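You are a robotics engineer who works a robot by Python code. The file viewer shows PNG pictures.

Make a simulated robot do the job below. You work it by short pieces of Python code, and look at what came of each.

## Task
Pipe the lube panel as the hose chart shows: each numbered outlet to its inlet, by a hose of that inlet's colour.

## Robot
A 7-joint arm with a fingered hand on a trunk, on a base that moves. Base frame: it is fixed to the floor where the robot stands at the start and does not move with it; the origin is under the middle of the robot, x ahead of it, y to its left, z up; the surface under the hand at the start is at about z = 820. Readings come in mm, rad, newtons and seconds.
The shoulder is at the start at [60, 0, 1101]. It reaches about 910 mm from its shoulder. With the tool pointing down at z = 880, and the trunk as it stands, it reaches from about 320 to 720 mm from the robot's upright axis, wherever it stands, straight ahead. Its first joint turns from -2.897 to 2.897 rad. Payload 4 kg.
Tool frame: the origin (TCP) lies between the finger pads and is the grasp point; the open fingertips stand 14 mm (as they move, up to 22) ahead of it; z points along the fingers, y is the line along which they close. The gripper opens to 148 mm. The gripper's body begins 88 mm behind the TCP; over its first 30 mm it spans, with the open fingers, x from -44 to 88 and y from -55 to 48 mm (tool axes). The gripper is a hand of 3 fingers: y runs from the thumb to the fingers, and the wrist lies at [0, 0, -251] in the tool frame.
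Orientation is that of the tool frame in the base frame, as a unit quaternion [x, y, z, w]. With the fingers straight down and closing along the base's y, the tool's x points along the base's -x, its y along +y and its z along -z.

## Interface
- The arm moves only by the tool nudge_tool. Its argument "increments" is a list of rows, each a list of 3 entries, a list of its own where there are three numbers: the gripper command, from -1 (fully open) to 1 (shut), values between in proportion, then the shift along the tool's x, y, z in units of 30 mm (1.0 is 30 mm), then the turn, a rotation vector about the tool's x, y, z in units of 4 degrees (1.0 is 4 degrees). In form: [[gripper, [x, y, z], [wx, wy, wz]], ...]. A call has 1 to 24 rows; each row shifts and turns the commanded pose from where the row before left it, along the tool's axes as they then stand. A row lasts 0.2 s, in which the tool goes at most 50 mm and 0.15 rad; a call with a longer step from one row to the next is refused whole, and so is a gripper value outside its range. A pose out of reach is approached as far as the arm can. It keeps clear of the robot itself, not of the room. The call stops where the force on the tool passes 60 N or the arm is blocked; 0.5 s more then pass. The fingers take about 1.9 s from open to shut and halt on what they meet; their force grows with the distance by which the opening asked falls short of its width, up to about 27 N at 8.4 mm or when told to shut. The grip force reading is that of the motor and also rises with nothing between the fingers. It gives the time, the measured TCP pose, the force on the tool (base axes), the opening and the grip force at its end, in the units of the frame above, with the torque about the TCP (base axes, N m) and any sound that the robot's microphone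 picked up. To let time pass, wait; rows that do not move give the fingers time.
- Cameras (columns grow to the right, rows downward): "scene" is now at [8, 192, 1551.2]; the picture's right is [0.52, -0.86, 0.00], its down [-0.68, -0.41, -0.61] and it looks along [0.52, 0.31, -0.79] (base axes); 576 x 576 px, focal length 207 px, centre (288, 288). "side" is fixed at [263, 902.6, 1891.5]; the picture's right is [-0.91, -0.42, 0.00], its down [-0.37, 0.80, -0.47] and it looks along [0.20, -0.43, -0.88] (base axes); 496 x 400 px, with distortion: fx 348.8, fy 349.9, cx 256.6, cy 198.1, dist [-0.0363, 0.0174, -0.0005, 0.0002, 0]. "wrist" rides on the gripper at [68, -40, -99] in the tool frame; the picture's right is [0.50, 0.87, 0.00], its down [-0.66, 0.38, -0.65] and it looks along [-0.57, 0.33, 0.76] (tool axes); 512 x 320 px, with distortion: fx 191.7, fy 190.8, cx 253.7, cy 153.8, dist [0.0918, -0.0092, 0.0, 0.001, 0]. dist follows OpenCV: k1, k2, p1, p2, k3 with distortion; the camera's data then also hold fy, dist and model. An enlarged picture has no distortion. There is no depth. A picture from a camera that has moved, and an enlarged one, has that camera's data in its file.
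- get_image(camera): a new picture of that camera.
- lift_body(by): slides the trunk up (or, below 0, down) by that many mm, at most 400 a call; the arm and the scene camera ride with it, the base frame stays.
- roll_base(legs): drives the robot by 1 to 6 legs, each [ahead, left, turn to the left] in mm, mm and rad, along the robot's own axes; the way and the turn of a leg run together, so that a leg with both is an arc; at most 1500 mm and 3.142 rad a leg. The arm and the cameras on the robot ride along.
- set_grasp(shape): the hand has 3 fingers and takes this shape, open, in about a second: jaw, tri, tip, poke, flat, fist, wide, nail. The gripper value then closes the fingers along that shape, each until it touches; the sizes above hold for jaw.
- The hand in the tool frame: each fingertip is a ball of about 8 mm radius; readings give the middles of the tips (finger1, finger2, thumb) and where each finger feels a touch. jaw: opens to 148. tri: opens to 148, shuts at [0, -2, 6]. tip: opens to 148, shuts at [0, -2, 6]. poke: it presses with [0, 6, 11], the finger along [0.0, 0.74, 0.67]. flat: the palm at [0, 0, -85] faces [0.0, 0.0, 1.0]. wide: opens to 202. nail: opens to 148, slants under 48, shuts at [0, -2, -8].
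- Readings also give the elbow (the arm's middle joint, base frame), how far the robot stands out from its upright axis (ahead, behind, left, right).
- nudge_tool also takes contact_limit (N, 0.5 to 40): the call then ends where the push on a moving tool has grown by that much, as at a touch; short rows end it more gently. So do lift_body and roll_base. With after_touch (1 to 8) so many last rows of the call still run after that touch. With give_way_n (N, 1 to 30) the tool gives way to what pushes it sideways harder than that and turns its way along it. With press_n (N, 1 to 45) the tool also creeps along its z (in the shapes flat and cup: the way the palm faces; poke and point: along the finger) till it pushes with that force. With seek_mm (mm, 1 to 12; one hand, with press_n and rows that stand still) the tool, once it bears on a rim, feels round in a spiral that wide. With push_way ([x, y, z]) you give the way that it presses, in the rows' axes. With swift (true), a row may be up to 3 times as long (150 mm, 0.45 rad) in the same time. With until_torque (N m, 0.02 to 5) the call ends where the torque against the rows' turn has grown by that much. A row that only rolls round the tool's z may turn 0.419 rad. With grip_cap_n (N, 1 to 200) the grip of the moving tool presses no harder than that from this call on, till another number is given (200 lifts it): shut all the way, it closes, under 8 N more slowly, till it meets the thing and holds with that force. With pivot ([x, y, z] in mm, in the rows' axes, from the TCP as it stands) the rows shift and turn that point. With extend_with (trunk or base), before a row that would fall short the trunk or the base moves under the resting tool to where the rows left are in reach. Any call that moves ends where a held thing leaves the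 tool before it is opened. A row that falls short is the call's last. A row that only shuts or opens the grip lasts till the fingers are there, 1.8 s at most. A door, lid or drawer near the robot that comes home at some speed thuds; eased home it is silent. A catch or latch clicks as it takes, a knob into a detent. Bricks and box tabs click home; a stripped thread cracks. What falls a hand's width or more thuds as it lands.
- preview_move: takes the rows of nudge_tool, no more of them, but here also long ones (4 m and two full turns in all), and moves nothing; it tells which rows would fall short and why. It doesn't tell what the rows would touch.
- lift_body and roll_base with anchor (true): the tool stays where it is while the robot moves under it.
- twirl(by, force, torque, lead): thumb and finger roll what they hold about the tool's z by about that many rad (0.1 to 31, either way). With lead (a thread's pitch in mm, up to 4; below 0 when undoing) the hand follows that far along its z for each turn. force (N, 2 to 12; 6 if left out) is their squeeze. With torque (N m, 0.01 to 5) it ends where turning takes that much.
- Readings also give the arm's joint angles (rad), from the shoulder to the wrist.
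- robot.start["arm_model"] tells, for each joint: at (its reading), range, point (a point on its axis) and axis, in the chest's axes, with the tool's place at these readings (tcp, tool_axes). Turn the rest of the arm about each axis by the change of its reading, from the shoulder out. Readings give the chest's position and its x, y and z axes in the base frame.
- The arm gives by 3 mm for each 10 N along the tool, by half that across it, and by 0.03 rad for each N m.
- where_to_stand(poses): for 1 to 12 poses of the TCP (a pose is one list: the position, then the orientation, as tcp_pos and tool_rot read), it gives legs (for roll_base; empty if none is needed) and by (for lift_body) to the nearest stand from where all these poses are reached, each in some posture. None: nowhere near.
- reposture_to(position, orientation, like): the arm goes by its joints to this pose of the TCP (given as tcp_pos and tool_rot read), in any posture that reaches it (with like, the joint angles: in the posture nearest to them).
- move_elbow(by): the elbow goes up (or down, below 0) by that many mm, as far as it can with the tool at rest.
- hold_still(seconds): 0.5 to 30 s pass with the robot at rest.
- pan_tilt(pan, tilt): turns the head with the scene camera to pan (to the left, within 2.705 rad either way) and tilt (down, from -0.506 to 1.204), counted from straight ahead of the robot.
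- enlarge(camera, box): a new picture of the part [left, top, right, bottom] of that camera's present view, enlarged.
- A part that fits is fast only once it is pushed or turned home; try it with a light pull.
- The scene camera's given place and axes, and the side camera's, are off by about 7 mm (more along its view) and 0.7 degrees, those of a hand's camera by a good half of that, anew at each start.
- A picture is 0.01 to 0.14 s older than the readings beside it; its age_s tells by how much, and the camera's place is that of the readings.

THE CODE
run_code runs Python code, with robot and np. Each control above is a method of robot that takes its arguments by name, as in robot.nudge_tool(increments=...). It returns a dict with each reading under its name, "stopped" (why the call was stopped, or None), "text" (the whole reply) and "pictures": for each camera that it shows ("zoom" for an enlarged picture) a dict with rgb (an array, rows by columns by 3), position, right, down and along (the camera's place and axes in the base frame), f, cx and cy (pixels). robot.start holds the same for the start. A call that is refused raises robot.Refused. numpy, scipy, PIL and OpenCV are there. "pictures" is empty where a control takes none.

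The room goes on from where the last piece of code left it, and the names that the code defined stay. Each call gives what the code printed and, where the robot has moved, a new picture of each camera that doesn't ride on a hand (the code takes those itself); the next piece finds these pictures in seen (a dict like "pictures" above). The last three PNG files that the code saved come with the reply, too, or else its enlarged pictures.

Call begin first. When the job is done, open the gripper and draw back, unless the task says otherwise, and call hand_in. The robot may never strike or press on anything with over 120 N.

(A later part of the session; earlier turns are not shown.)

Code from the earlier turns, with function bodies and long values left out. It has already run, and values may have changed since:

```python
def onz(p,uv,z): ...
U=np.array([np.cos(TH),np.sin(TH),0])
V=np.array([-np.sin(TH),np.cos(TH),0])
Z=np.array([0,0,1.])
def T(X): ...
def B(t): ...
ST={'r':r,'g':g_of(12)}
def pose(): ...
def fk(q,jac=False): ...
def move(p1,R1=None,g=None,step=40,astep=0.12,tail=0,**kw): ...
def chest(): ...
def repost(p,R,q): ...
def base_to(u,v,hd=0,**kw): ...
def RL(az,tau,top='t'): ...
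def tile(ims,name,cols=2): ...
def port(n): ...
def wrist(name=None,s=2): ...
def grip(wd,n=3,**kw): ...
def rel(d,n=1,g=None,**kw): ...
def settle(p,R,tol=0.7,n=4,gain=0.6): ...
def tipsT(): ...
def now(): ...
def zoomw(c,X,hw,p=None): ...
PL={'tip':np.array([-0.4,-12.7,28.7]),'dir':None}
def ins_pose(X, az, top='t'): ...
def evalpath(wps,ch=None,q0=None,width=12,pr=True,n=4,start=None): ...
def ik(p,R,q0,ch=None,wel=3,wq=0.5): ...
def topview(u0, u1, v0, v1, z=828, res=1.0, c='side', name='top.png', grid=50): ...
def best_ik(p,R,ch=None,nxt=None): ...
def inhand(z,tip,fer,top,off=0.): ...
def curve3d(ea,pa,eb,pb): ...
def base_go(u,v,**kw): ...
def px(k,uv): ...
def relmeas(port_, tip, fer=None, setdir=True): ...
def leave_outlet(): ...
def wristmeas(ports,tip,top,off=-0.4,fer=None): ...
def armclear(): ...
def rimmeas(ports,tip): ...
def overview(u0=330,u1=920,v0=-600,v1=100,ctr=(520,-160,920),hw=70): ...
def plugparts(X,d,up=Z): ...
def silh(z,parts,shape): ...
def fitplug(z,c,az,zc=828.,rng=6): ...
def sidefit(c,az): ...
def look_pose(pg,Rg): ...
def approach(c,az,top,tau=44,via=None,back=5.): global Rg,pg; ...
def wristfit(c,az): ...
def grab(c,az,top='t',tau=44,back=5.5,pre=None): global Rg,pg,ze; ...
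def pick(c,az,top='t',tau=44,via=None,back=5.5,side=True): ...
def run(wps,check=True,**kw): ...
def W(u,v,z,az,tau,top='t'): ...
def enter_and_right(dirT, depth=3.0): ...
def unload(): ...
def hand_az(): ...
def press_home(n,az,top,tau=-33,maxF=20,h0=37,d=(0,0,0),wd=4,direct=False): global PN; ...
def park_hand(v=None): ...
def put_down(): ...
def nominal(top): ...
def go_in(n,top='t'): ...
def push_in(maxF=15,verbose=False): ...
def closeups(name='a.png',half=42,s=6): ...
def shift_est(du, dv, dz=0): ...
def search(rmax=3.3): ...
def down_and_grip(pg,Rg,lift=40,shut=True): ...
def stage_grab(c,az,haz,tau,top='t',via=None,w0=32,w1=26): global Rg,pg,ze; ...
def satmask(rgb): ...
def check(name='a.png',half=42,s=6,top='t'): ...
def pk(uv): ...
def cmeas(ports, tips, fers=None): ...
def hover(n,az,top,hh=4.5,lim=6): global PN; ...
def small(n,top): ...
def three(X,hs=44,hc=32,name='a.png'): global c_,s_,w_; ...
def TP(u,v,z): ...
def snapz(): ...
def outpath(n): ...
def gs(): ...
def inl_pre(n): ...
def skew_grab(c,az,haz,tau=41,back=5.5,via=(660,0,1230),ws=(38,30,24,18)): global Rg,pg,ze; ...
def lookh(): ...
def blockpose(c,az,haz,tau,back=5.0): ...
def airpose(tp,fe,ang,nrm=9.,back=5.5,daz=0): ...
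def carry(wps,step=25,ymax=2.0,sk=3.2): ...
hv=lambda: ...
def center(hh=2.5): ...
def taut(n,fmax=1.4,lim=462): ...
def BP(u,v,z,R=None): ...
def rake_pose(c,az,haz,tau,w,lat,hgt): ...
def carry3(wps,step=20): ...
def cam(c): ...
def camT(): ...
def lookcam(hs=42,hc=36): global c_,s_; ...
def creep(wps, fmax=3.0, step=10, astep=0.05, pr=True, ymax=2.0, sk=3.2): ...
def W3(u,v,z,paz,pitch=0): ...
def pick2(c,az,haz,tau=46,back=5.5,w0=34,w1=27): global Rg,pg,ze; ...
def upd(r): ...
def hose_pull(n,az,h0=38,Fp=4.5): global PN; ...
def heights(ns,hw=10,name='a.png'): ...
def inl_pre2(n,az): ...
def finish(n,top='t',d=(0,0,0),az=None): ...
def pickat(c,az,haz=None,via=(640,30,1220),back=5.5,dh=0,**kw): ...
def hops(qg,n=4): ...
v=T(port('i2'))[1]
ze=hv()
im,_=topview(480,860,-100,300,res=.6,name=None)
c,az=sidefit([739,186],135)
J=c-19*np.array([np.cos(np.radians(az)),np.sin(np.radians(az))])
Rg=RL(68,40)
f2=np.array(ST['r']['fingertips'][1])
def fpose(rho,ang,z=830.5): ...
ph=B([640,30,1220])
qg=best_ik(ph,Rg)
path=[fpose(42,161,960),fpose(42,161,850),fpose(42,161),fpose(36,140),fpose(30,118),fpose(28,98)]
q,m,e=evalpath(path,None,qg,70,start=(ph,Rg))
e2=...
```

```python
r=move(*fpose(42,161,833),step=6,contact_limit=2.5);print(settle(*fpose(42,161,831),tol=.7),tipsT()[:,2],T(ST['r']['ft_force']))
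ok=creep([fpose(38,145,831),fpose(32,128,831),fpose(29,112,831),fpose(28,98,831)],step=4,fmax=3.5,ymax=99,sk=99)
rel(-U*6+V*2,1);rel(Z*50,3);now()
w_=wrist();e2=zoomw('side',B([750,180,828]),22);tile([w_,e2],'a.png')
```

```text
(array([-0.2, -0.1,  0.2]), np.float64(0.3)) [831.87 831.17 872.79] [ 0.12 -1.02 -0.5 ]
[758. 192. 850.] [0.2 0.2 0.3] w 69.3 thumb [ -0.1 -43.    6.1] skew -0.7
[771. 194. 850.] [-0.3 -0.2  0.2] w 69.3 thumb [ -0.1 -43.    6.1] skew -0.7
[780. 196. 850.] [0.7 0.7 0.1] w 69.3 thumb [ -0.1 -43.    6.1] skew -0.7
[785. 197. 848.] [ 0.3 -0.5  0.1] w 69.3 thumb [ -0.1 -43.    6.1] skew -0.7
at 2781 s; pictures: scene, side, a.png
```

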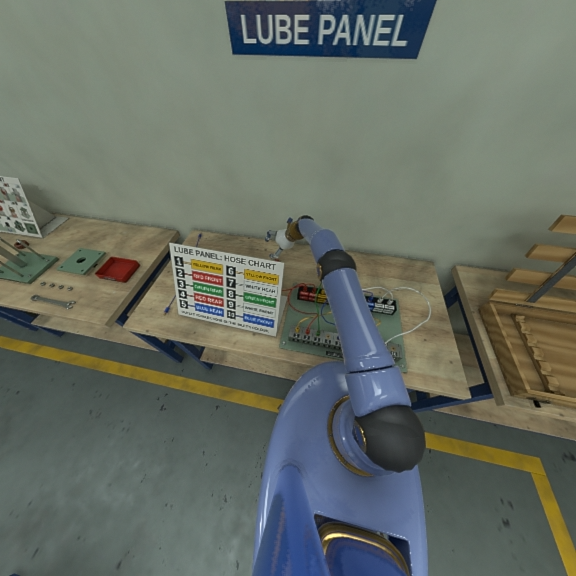

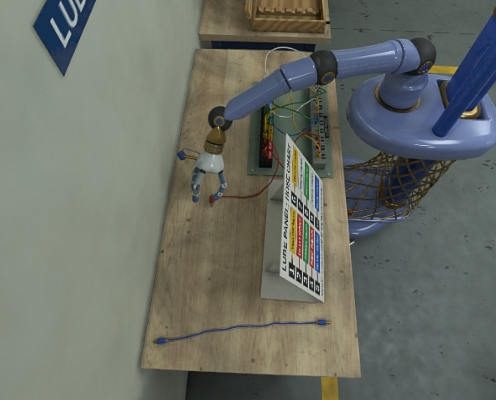

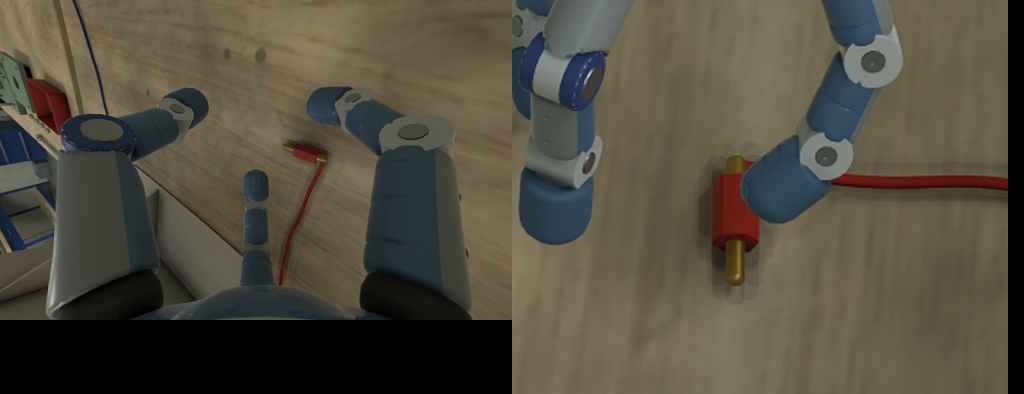

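```python
c,az=sidefit([760,186],96)
grip(40,1,grip_cap_n=15);pick2(c,az,72,back=5,w0=38,w1=30)
```

```text
side fit [759.72 183.38] 95.0 q 0.52
[759. 180. 880.] [-0.32  1.25 -0.    0.95  1.08  0.72  1.43] m 0.75 e 0.6 {}
[759. 180. 840.] [-0.32  1.35 -0.    0.89  1.11  0.7   1.39] m 0.71 e 0.5 {'h_table': -1}
wrist fit [759.71 184.8 ] 95.1 q 0.78 shift [-0.01  1.42]
(array([-0.2,  0.2,  0.7]), np.float64(0.2))
down [ 0.2  -0.31  0.76] [0.26 0.11 1.1 ] tips z [829.32 830.2  853.43]
held w 4.3 thumb [-0.2 -1.9  4.7] skew 0.4 15.1 None
at 2800 s; pictures: scene, side, a.png
```

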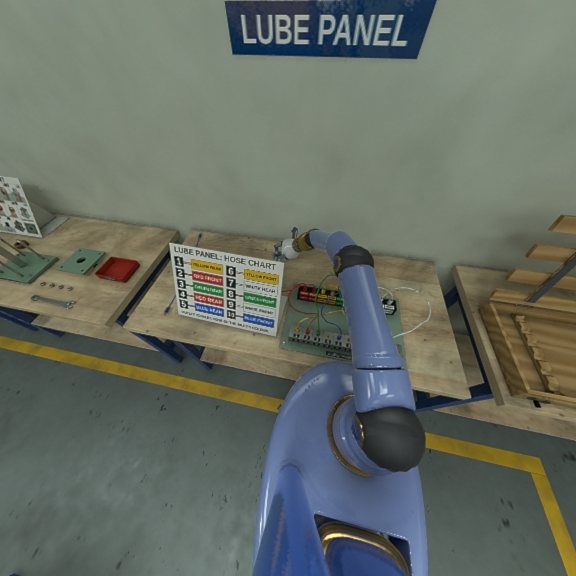

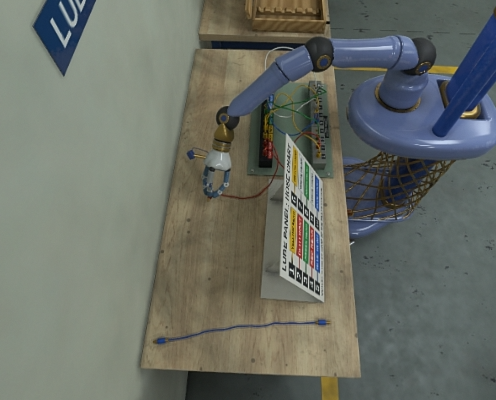

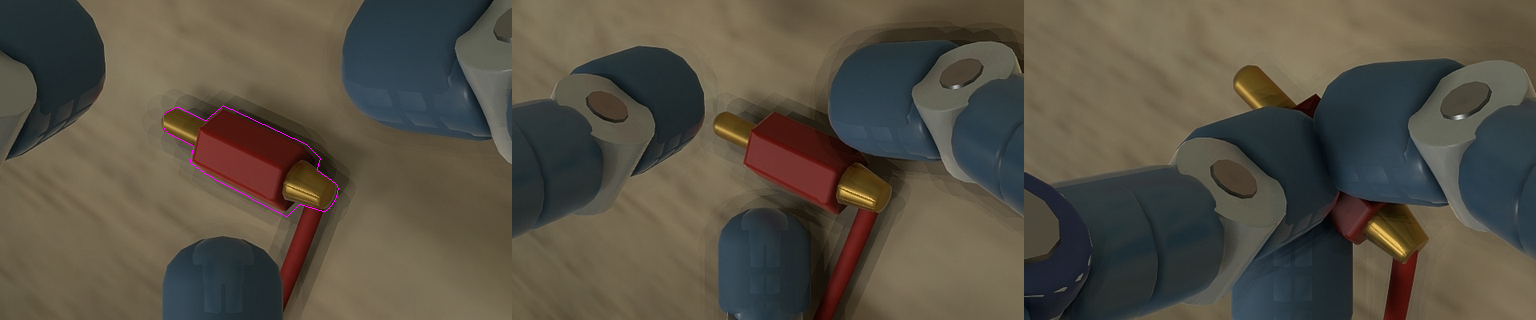

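```python
PL['tip'],PL['dir']=inhand(ze,(222,75),(392,252),'t',off=0.)
pa=[W(765,185,960,70,50),W(775,215,1060,62,64),W(780,255,1135,56,76)]
q,m,e=evalpath(pa+[W(802,285,1160,56,76)],width=0)
ok=e<2 and creep(pa,step=15,astep=.07)
if ok:
    za=hv();zb=taut('i2');ze=hv();s_=zoomw('side',B([690,130,1000]),70);tile([za,zb,ze,s_],'a.png',2)
```

```text
tip [  0.   -10.7   26.47] len 42.1 angle 41.1
[765. 185. 960.] [-0.31  1.1  -0.    1.03  1.12  0.73  1.46] m 0.83 e 0.4 {}
[ 775.  215. 1060.] [-0.35  0.94  0.    1.2   1.56  0.64  1.21] m 1.00 e 0.3 {}
[ 780.  255. 1135.] [-0.43  0.87 -0.    1.25  1.99  0.59  0.93] m 0.87 e 0.2 {}
[ 802.  285. 1160.] [-0.46  0.95 -0.    1.01  1.77  0.52  1.21] m 0.92 e 0.2 {}
[762. 185. 958.] [-0.5 -0.3 -0.3] w 4.3 thumb [-0.2 -1.9  4.7] skew 0.4
[ 774.  215. 1062.] [ 0.  -0.2 -0.5] w 4.3 thumb [-0.2 -1.9  4.7] skew 0.4
[ 779.  257. 1135.] [-1.1  0.1 -0.2] w 4.3 thumb [-0.3 -2.1  2.4] skew 0.4
421:0.3 424:-0.9 431:0.5 438:-0.6 443:0.6 446:1.4 w 4.3 thumb [-0.3 -2.1  2.4] skew 0.4
at 2815 s; pictures: scene, side, a.png
```

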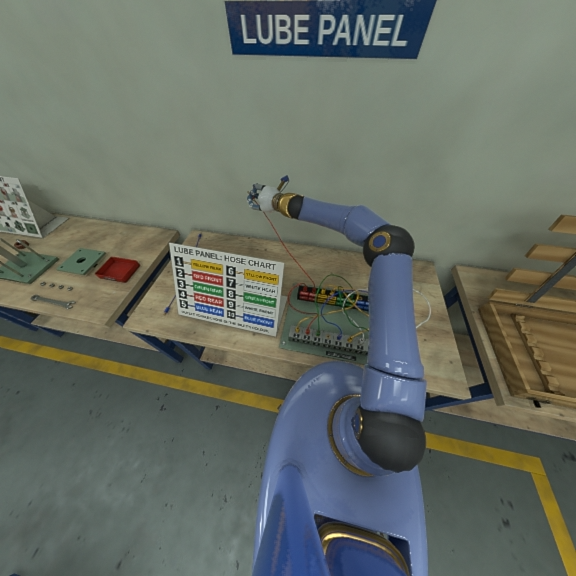

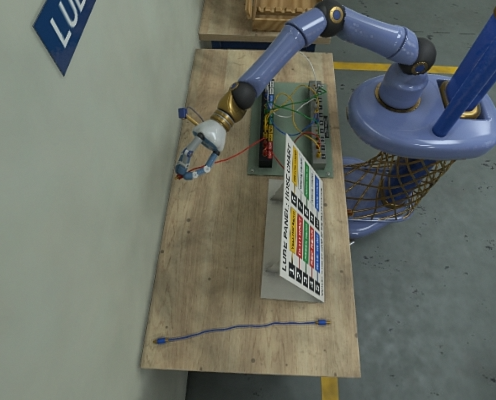

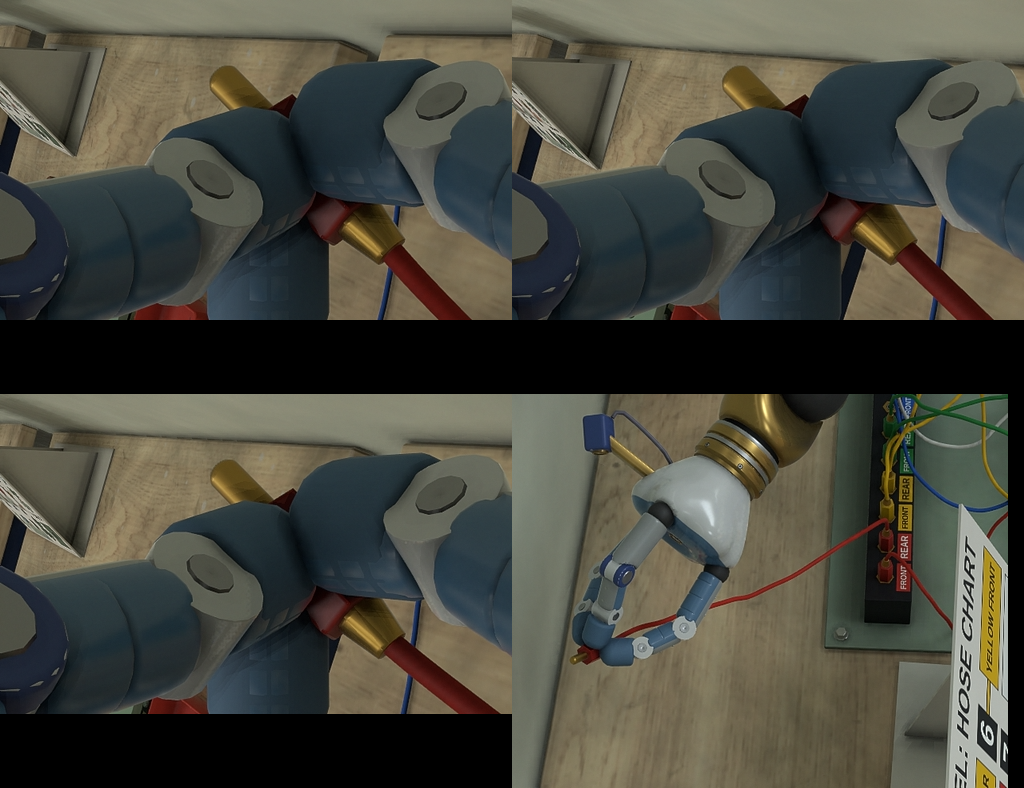

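```python
v=T(port('o4'))[1]
pa=[W(710,165,1205,70,64),W(605,70,1265,100,48),W(475,-5,1260,140,34),W(365,-60,1205,168,22)]
q,m,e=evalpath(pa,width=0)
ok=e<2 and creep(pa,step=22,astep=.1)
if ok:
    base_go(20,-400,anchor=True);print(gs());ok=creep([W(295,-105,1130,184,20)],step=20,astep=.1)
ze=hv();s_=zoomw('side',B([450,-80,1030]),90);c_=zoomw('scene',B([450,-80,1000]),90);tile([ze,s_,c_],'a.png',3)
```

```text
[ 710.  165. 1205.] [-0.26  0.59 -0.    1.37  1.29  0.87  1.43] m 1.13 e 0.1 {}
[ 605.   70. 1265.] [-0.14  0.51 -0.    1.13  0.84  1.55  1.49] m 0.46 e 0.1 {}
[ 475.   -5. 1260.] [-0.12  0.34  0.1   1.29  0.45  1.87  0.97] m 0.14 e 0.1 {}
[ 365.  -60. 1205.] [-0.24 -0.02  0.06  1.84  0.19  1.66  0.5 ] m 0.18 e 0.0 {}
[ 710.  164. 1204.] [0.1 0.7 0.2] w 4.3 thumb [-0.3 -2.1  2.4] skew 0.3
[ 605.   72. 1266.] [ 0.1 -0.3 -0.7] w 4.3 thumb [-0.3 -2.1  2.4] skew 0.3
[ 472.   -4. 1259.] [-0.2 -0.  -0.8] w 4.3 thumb [ 0.3 -0.9  2.6] skew 0.3
[ 365.  -60. 1205.] [-1.3 -0.2 -0.7] w 4.3 thumb [ 0.3 -0.9  2.6] skew 0.3
base (array([  32.14, -186.6 , 1144.  ]), np.float64(0.04405943484826766)) None [100.1, -161.3, 0.395]
base (array([  20.31, -399.37, 1143.8 ]), np.float64(-0.13575871353648195)) None [169.7, -361.5, 0.388]
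w 4.3 thumb [ 0.3 -0.9  2.6] skew 0.3
[ 295. -104. 1128.] [-0.6  0.9  0.7] w 4.3 thumb [ 0.3 -0.9  2.6] skew 0.3
at 2839 s; pictures: scene, side, a.png
```

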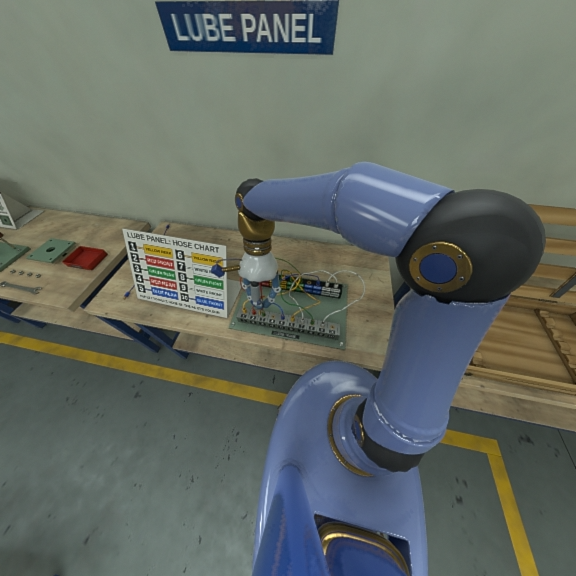

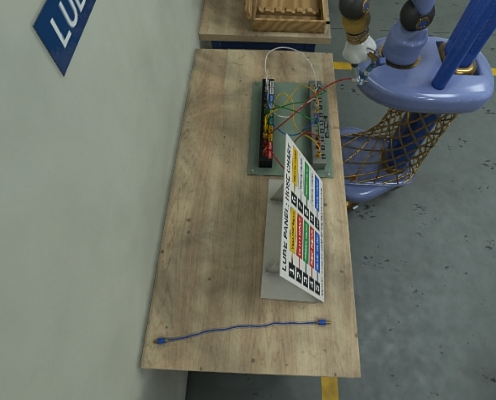

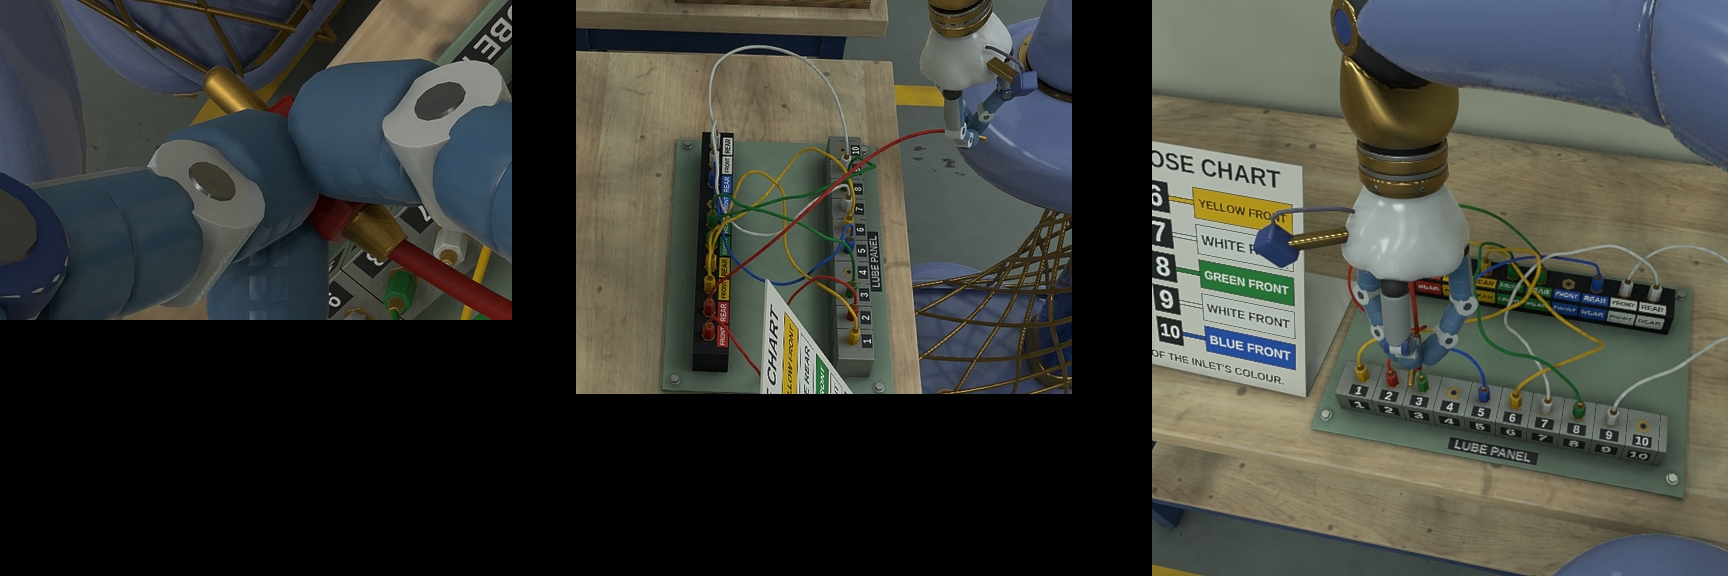

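```python
PL['tip'],PL['dir']=inhand(ze,(218,77),(390,250),'t',off=0.)
base_go(-10,v-385,anchor=True);upd(robot.pan_tilt(pan=0.5,tilt=0.95));print(gs())
pc=[W(262,v-4,1060,186,14),W(298,v,1008,183,-12),W(345,v,955,179,-38),ins_pose(port('o4')+Z*24-U*14,178,'t')]
ok=creep(pc,step=15,astep=.08)
ze=hv();s_=zoomw('side',B([420,-90,940]),50);c_=zoomw('scene',B([420,-90,940]),50);tile([ze,s_,c_],'b.png',3)
if ok: hover('o4',178,'t');print(gs())
```

```text
tip [  0.   -11.41  25.17] len 41.3 angle 39.1
base (array([ -10.16, -484.17, 1143.9 ]), np.float64(0.04405943484826766)) None [174.9, -452.3, 0.395]
w 4.3 thumb [ 0.3 -0.9  2.6] skew 0.3
[ 261. -103. 1059.] [ 0.1  0.2 -0.6] w 4.3 thumb [ 0.3 -0.9  2.6] skew 0.3
[ 298. -100. 1007.] [ 0.4 -0.6 -0.1] w 4.3 thumb [ 0.3 -0.9  2.6] skew 0.3
[346. -98. 955.] [ 0.8 -0.1 -0.4] w 4.3 thumb [ 0.3 -0.9  2.6] skew 0.3
[ 367. -100.  919.] [-0.5 -0.5 -0.4] w 4.3 thumb [ 0.3 -0.9  2.6] skew 0.3
t 2856.3 T [380.6  -98.44 902.1 ] F(T) [-0.57  0.45  0.1 ] w 4.3 ff 15.0 stop None q [-1.278, 0.806, -0.051, 1.983, -1.55, 0.803, 2.684]
tip est [-0.59 -0.21  6.09] F [0.31 0.74 0.  ]
  tips [[10.4, 4.0, 5.2], [-10.4, 3.7, 5.1], [0.3, -0.9, 2.6]] touch [[5.9, 4.3, 10.4], [-6.4, 4.5, 9.0], None] []
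w 4.3 thumb [ 0.3 -0.9  2.6] skew 0.3
at 2857 s; pictures: scene, side, b.png, a.png
```

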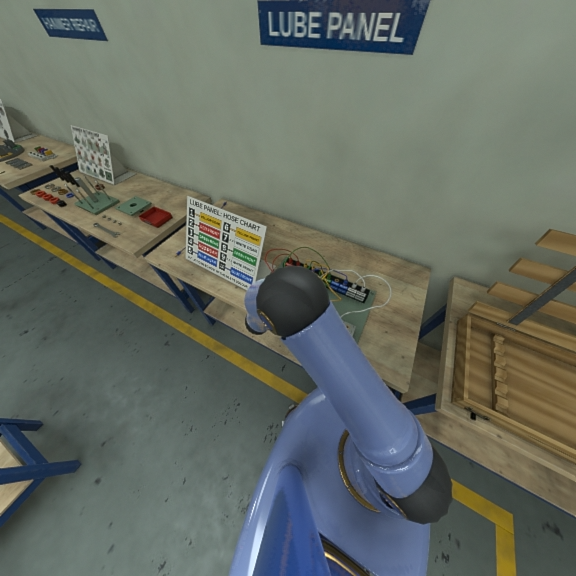

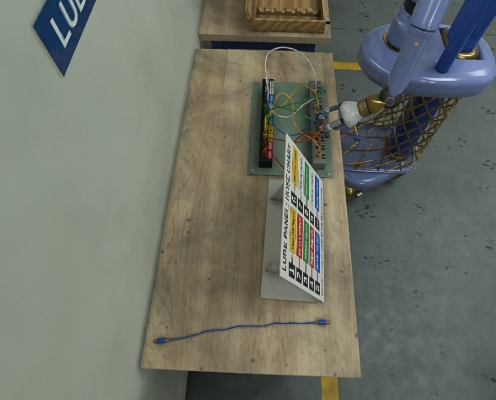

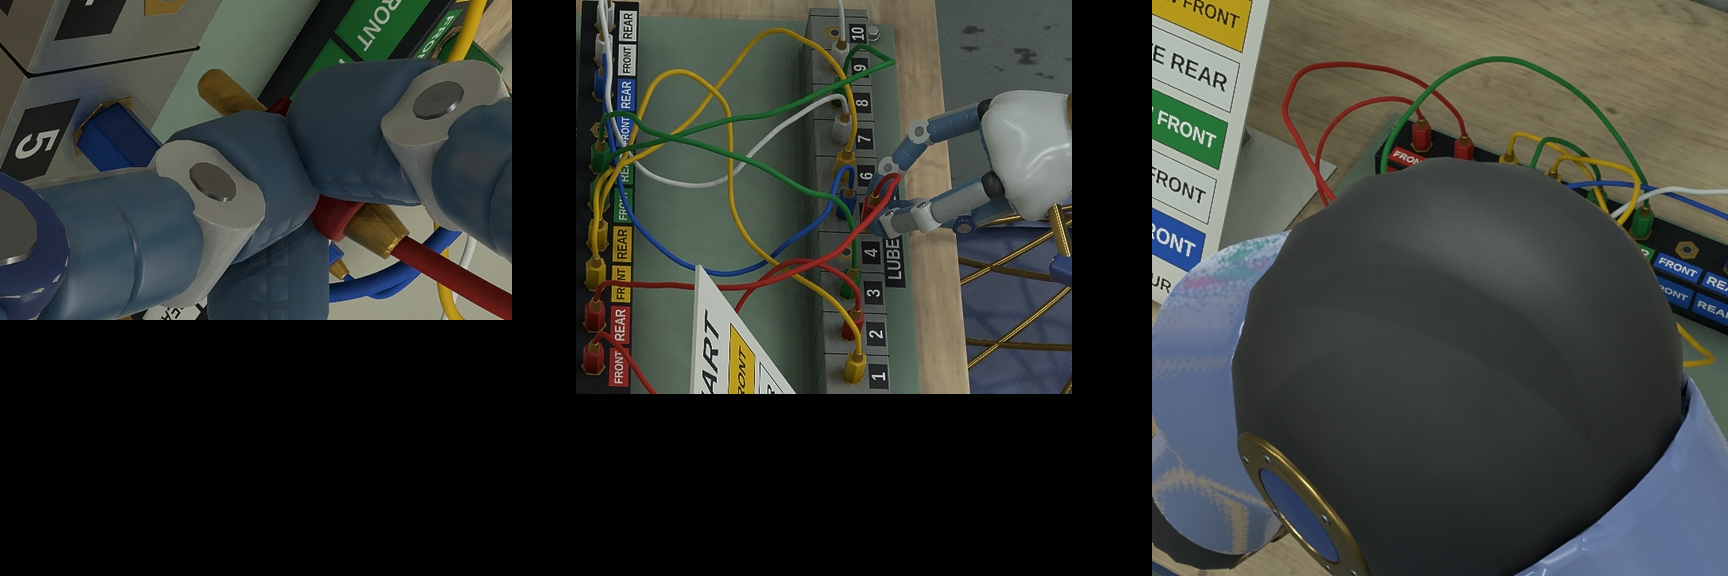

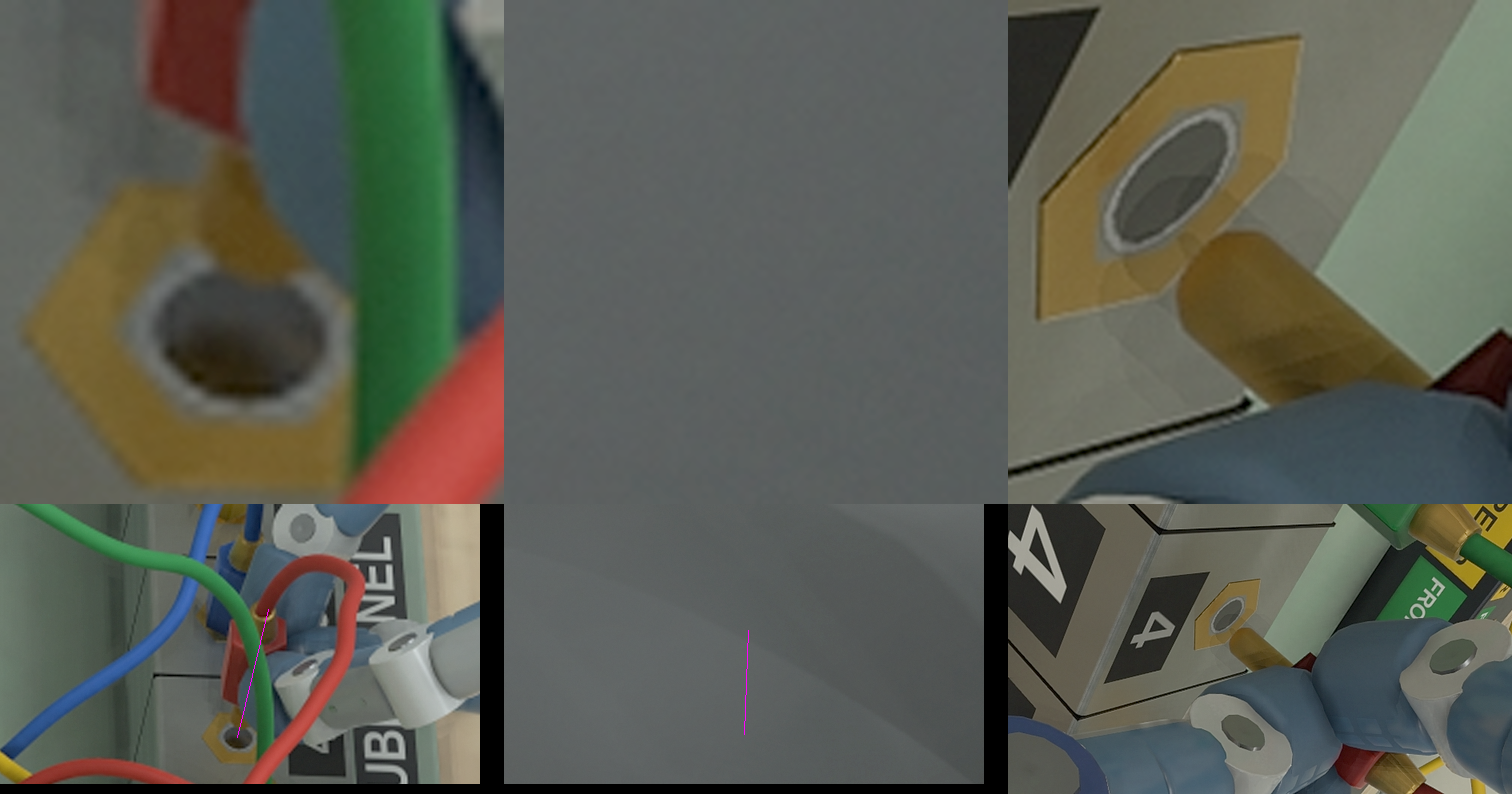

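```python
cmeas([(241,337),(1171,181)],[(260,232),(1224,277)],[(264,614),(1412,788)])
center(2.0);check();print(gs())
```

```text
tip [-0.01 -1.66  4.81] [0.03, 0.03] was [-0.59 -0.21  6.09]
fer [ 1.07  0.52 46.76] [0.3, 0.3] len 42.0 dir [-0.03 -0.05 -1.  ]
centre [-0.14 -0.07  3.07] 0
tip est [-0.29  0.1   2.67] F [-0.78  0.21  0.2 ]
  tips [[10.4, 4.0, 5.2], [-10.4, 3.7, 5.1], [0.3, -0.9, 2.6]] touch [[5.8, 4.5, 9.8], [-5.8, 5.9, 8.5], None] []
w 4.3 thumb [ 0.3 -0.9  2.6] skew 0.3
at 2859 s; pictures: scene, side, a.png
```

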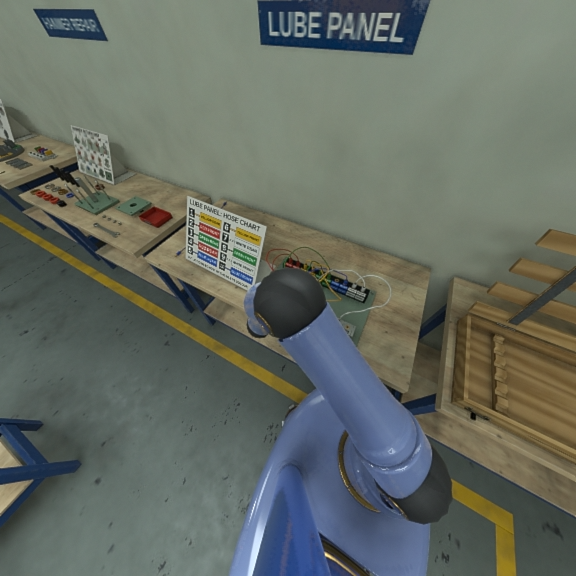

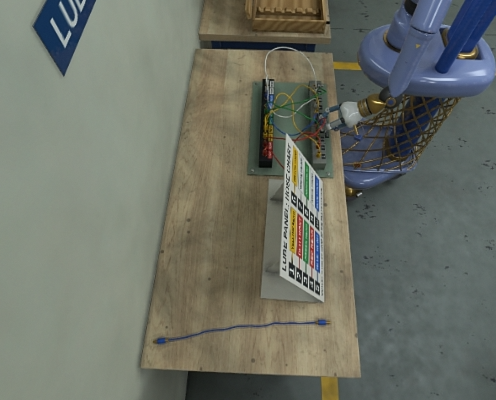

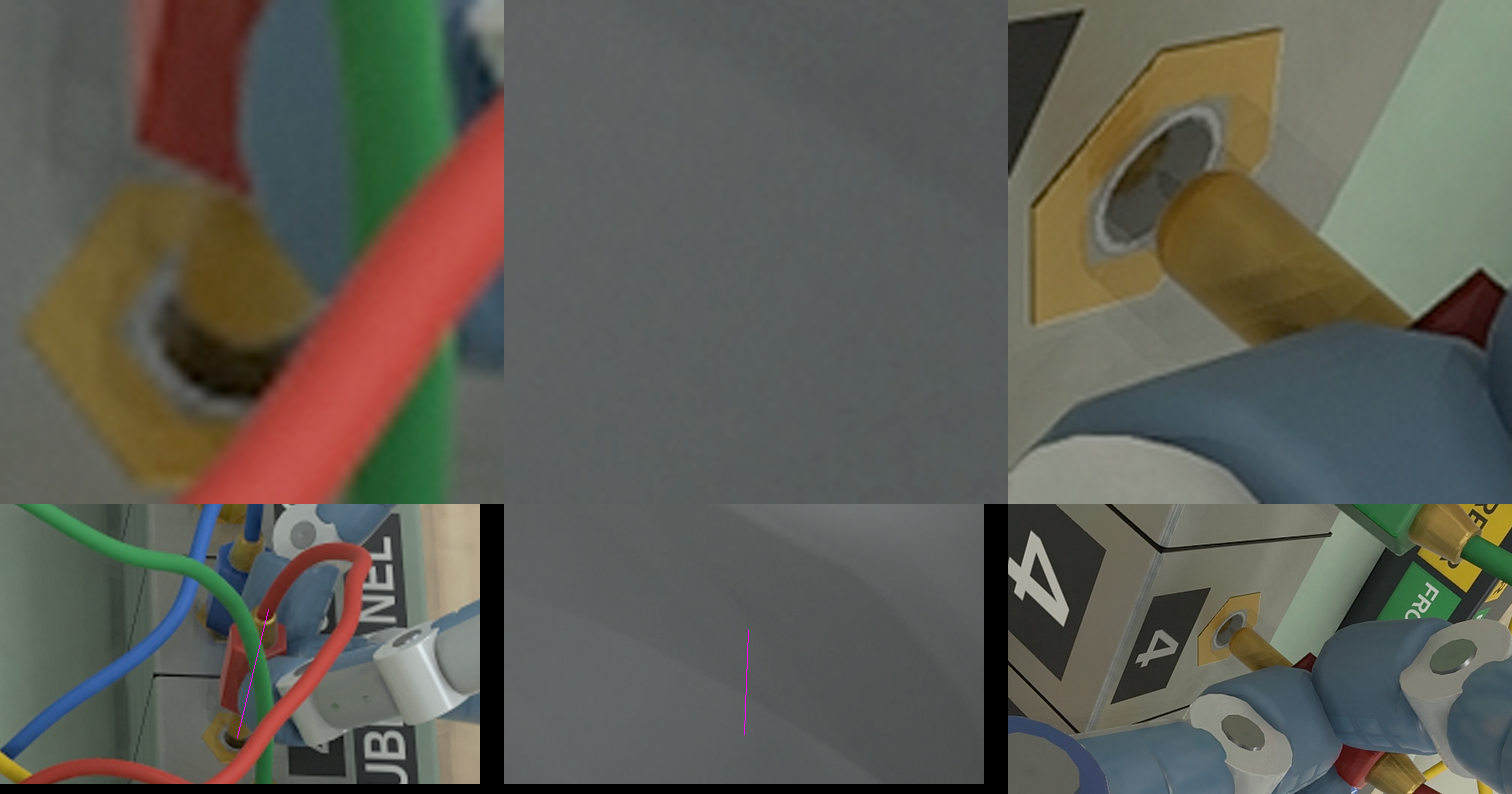

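```python
cmeas([(241,337),(1159,180)],[(243,293),(1204,215)])
finish('o4','t',az=178)
```

```text
tip [ 0.42 -0.11  2.71] [0.08, 0.08] was [-0.29  0.1   2.67]
nosnap 1.3:0.4 1.0:-0.5 -0.5:0.3 -1.5:0.6 -3.4:1.2 -3.0:2.4 -4.6:3.5 -5.1:3.2 -7.8:2.9 -8.1:3.7 -9.0:4.6 -10.8:7.5 -12.3:8.2 -12.8:9.6 -15.0:9.8 -14.7:10.7 -18.2:7.8 [ -0.98  -0.5  -18.19] [-0.02  0.22  7.8 ]
released o4 [-0.32  0.02  0.1 ] None
(array([ 0.9, -1.4, -0. ]), np.float64(0.1)) [-0.96 -1.01 -0.1 ]
  [heard snap at 2888.0]
heard snap [0.71 0.14 9.1 ]
36.4:2.7 36.1:5.2 35.9:5.2 33.8:5.2 32.8:4.4 32.7:6.9 30.9:8.0 30.5:10.2 29.5:8.5 28.2:9.1 [0.71 0.14 9.1 ]
  tips [[9.2, 5.4, 5.7], [-8.6, 4.8, 6.6], [-0.1, -9.8, 5.6]] touch [[4.7, 3.8, 8.5], [-3.9, 3.9, 8.4], [1.0, -4.0, 10.1]] ['heard: snap']
o4 pressed ['o7', 'i10', 'i9', 'o9', 'i4', 'o1', 'i3', 'o6', 'i8', 'o5', 'i1', 'i5', 'o8', 'o2', 'i6', 'o3', 'i2', 'o4'] {'plugs': 99}
at 2893 s; pictures: scene, side, a.png
```

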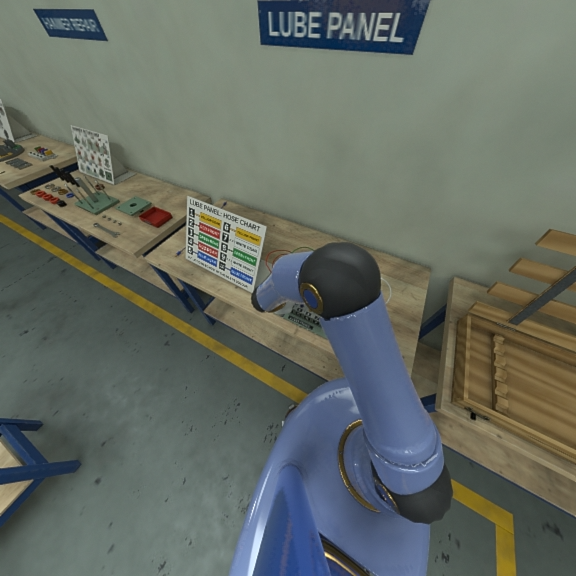

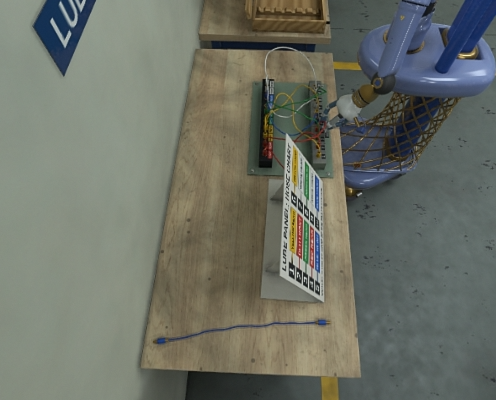

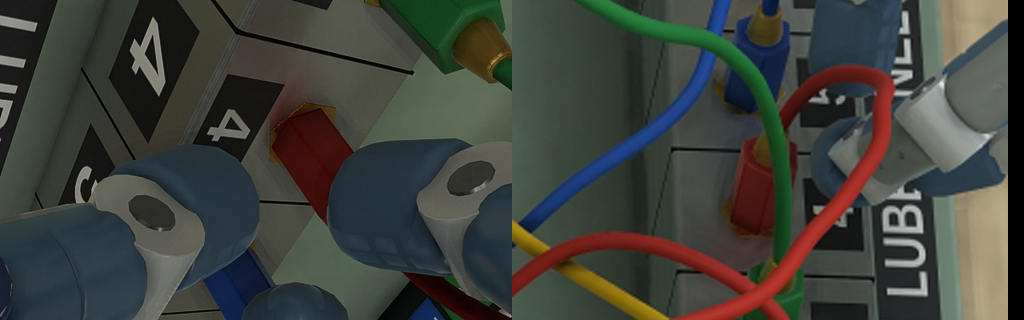

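```python
p,R=pose()
creep([(p-U*30,R),(p-U*70+Z*8,R),(p-U*85+Z*70,R),W(290,-150,1190,190,-15),W(370,-480,1260,230,0)],step=20,astep=.12,ymax=99,sk=99)
upd(robot.pan_tilt(pan=0.5,tilt=0.95));now();overview(ctr=(490,-150,920),hw=55)
```

```text
[334. -98. 912.] [-0.6 -0.1 -0.6] w 16.1 thumb [  0.  -16.2   6.3] skew 0.2
[296. -98. 917.] [ 0.4 -0.1  1.3] w 16.1 thumb [  0.  -16.2   6.3] skew 0.2
[ 282. -100.  979.] [ 0.1 -0.4  0.3] w 16.1 thumb [  0.  -16.2   6.3] skew 0.2
[ 290. -149. 1190.] [-0.3  0.5 -0.4] w 16.1 thumb [  0.  -16.2   6.3] skew 0.2
[ 370. -481. 1260.] [-0.2 -0.3  0.6] w 16.1 thumb [  0.  -16.2   6.3] skew 0.2
at 2911 s; pictures: scene, side, a.png
```

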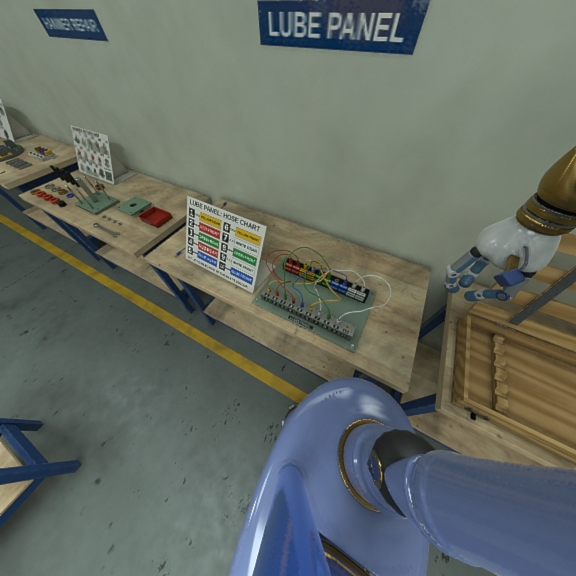

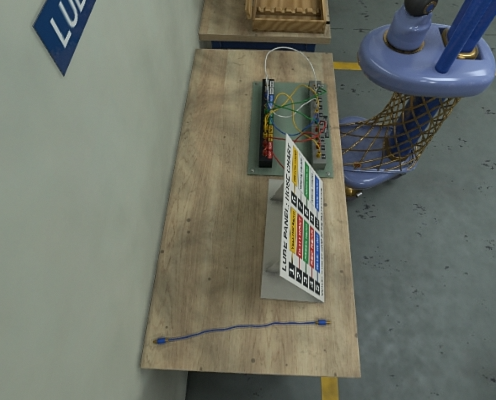

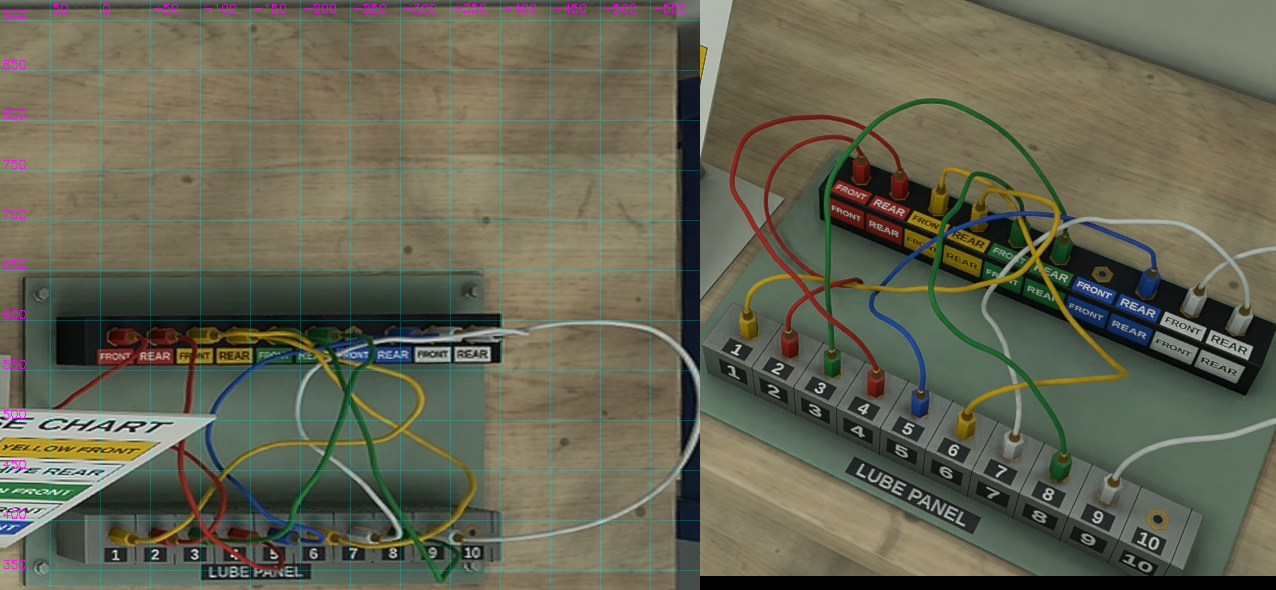

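```python
base_to(-40,200);base_to(0,835);upd(robot.pan_tilt(pan=-0.3,tilt=0.95))
e2=zoomw('side',B([857,648,828]),20);X_=T(onz(e2,(248,197),828));c,az=sidefit([857,650],8)
pickat(c,az,haz=az-8,via=(720,660,1200),back=5)
```

```text
base (array([ -34.4 ,  185.59, 1144.5 ]), np.float64(-0.7347654453039283)) None [-105.0, 157.9, 0.381]
base (array([   3.01,  835.88, 1144.3 ]), np.float64(-1.264624480063321)) None [-319.2, 771.8, 0.37]
side fit [857.73 645.41] 10.1 q 0.72
side fit [857.77 645.33] 10.1 q 0.72
[ 0.32  0.48 -0.03  1.36  0.54  0.61  2.4 ]
[855. 645. 970.] [ 0.29  1.21 -0.    0.74  0.56  0.48  2.39] m 0.61 e 0.5 {}
[855. 645. 840.] [ 0.29  1.49 -0.    0.57  0.69  0.39  2.24] m 0.53 e 1.0 {'h_table': -1}
{'plugs': 99} [-0.2 -1.  -1.1]
[855. 645. 880.] [ 0.29  1.38 -0.    0.67  0.67  0.4   2.26] m 0.63 e 0.7 {}
[855. 645. 840.] [ 0.29  1.49 -0.    0.57  0.69  0.39  2.24] m 0.54 e 1.0 {'h_table': 0}
wrist fit [856.06 643.43] 10.6 q 0.69 shift [-1.71 -1.9 ]
(array([-0.2,  0.7,  0.8]), np.float64(0.4))
down [-0.92  0.08 -0.34] [-0.32  0.02  1.7 ] tips z [828.74 828.96 850.88]
held w 4.9 thumb [-0.2 -3.2  4.2] skew -0.3 10.5 None
at 2948 s; pictures: scene, side, a.png
```

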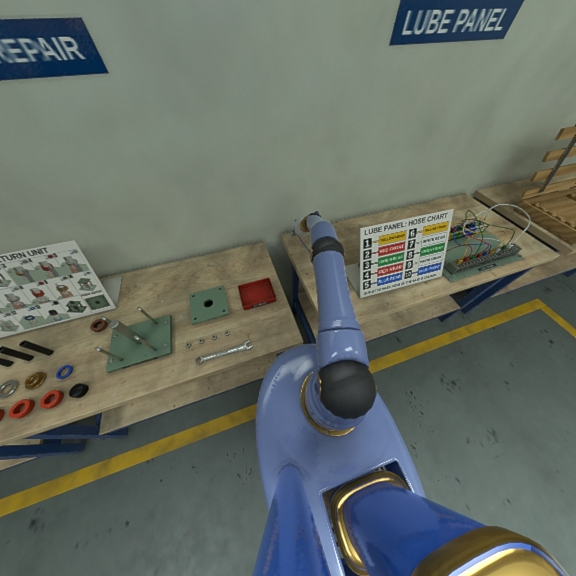

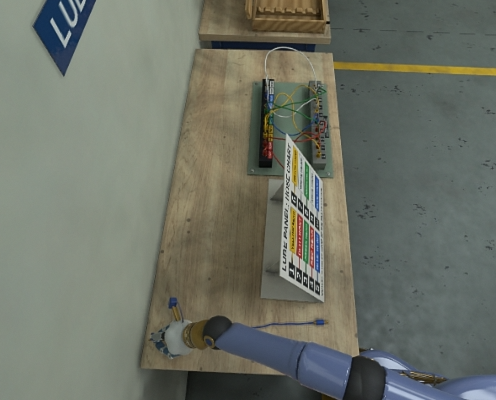

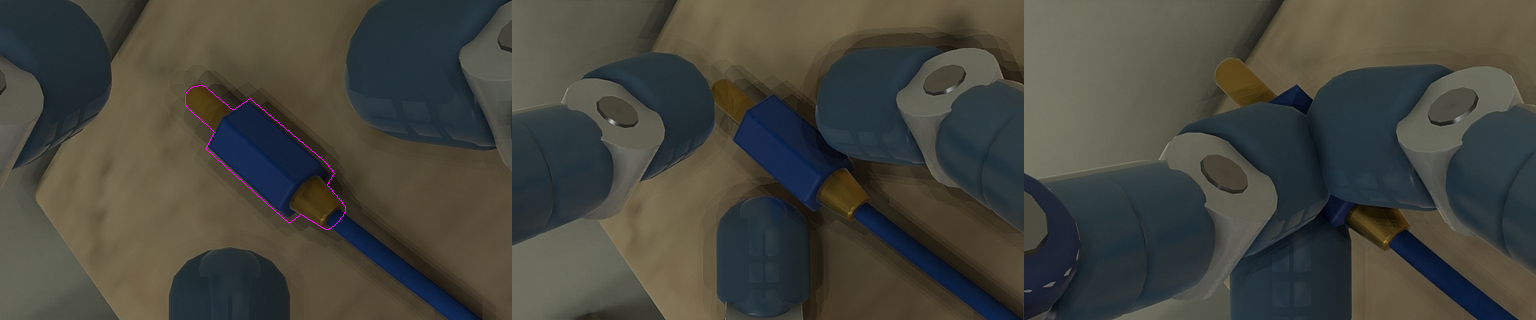

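```python
pa=[W(850,645,960,2,46),W(842,640,1100,-1,54),W(832,630,1230,-4,73)]
q,m,e=evalpath(pa,width=0)
ok=e<2 and creep(pa,step=22,astep=.1);print(ST['r']['finger_force'],ST['r']['joint angles'])
Pb=W(822,590,1230,-36,74);qf,e=ik(*Pb,[0.2,.7,0,1.,1.8,-.4,1.4]);print(qf,e)
c_,A_=chest();qa=np.array(ST['r']['joint angles'])
pts=np.array([T(c_+A_@fk(qa+(qf-qa)*s)[0]) for s in np.linspace(0,1,5)]);print(pts.round())
if ok and pts[:,0].max()<850 and np.ptp(pts[:,2])<70:
    r=repost(*Pb,qf);print(r['joint angles'],gs(),r['stopped'])
    if not r['stopped'] and r['joint angles'][5]<0:
        ok=creep([W(785,580,1230,-48,57)],step=15,astep=.06);print(ST['r']['joint angles'])
ze=hv();s_=zoomw('side',B([650,560,950]),140);c_=zoomw('scene',B([650,560,1000]),90);tile([ze,s_,c_],'a.png',3)
```

```text
[850. 645. 960.] [ 0.29  1.2  -0.    0.79  0.6   0.45  2.35] m 0.66 e 0.6 {}
[ 842.  640. 1100.] [ 0.3   0.92 -0.    0.99  0.67  0.4   2.33] m 0.68 e 0.3 {}
[ 832.  630. 1230.] [0.32 0.7  0.   1.21 1.7  0.26 1.36] m 0.85 e 0.2 {}
[850. 646. 960.] [ 0.   0.5 -0.1] w 4.8 thumb [-0.2 -3.2  4.2] skew -0.3
[ 843.  640. 1101.] [-0.1 -0.1 -0.2] w 4.9 thumb [-0.2 -3.2  4.2] skew -0.3
[ 833.  630. 1231.] [ 0.7 -0.2  0. ] w 4.8 thumb [-0.2 -3.2  4.2] skew -0.3
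10.5 [0.628, 0.77, 0.564, 1.196, 0.843, 0.031, 1.89]
[ 0.15  0.74 -0.    1.15  1.55 -0.43  1.73] 0.10883355958502378
[[ 834.  629. 1230.]
 [ 841.  618. 1223.]
 [ 841.  607. 1220.]
 [ 835.  597. 1223.]
 [ 822.  590. 1230.]]
[0.162, 0.747, 0.003, 1.141, 1.546, -0.424, 1.728] w 4.8 thumb [-0.2 -1.6  2.8] skew -0.3 None
[ 783.  581. 1231.] [-0.3  1.1 -0.6] w 4.9 thumb [-0.2 -1.6  2.8] skew -0.3
[0.262, 0.799, 0.276, 0.859, 2.089, -0.871, 1.124]
at 2961 s; pictures: scene, side, a.png
```

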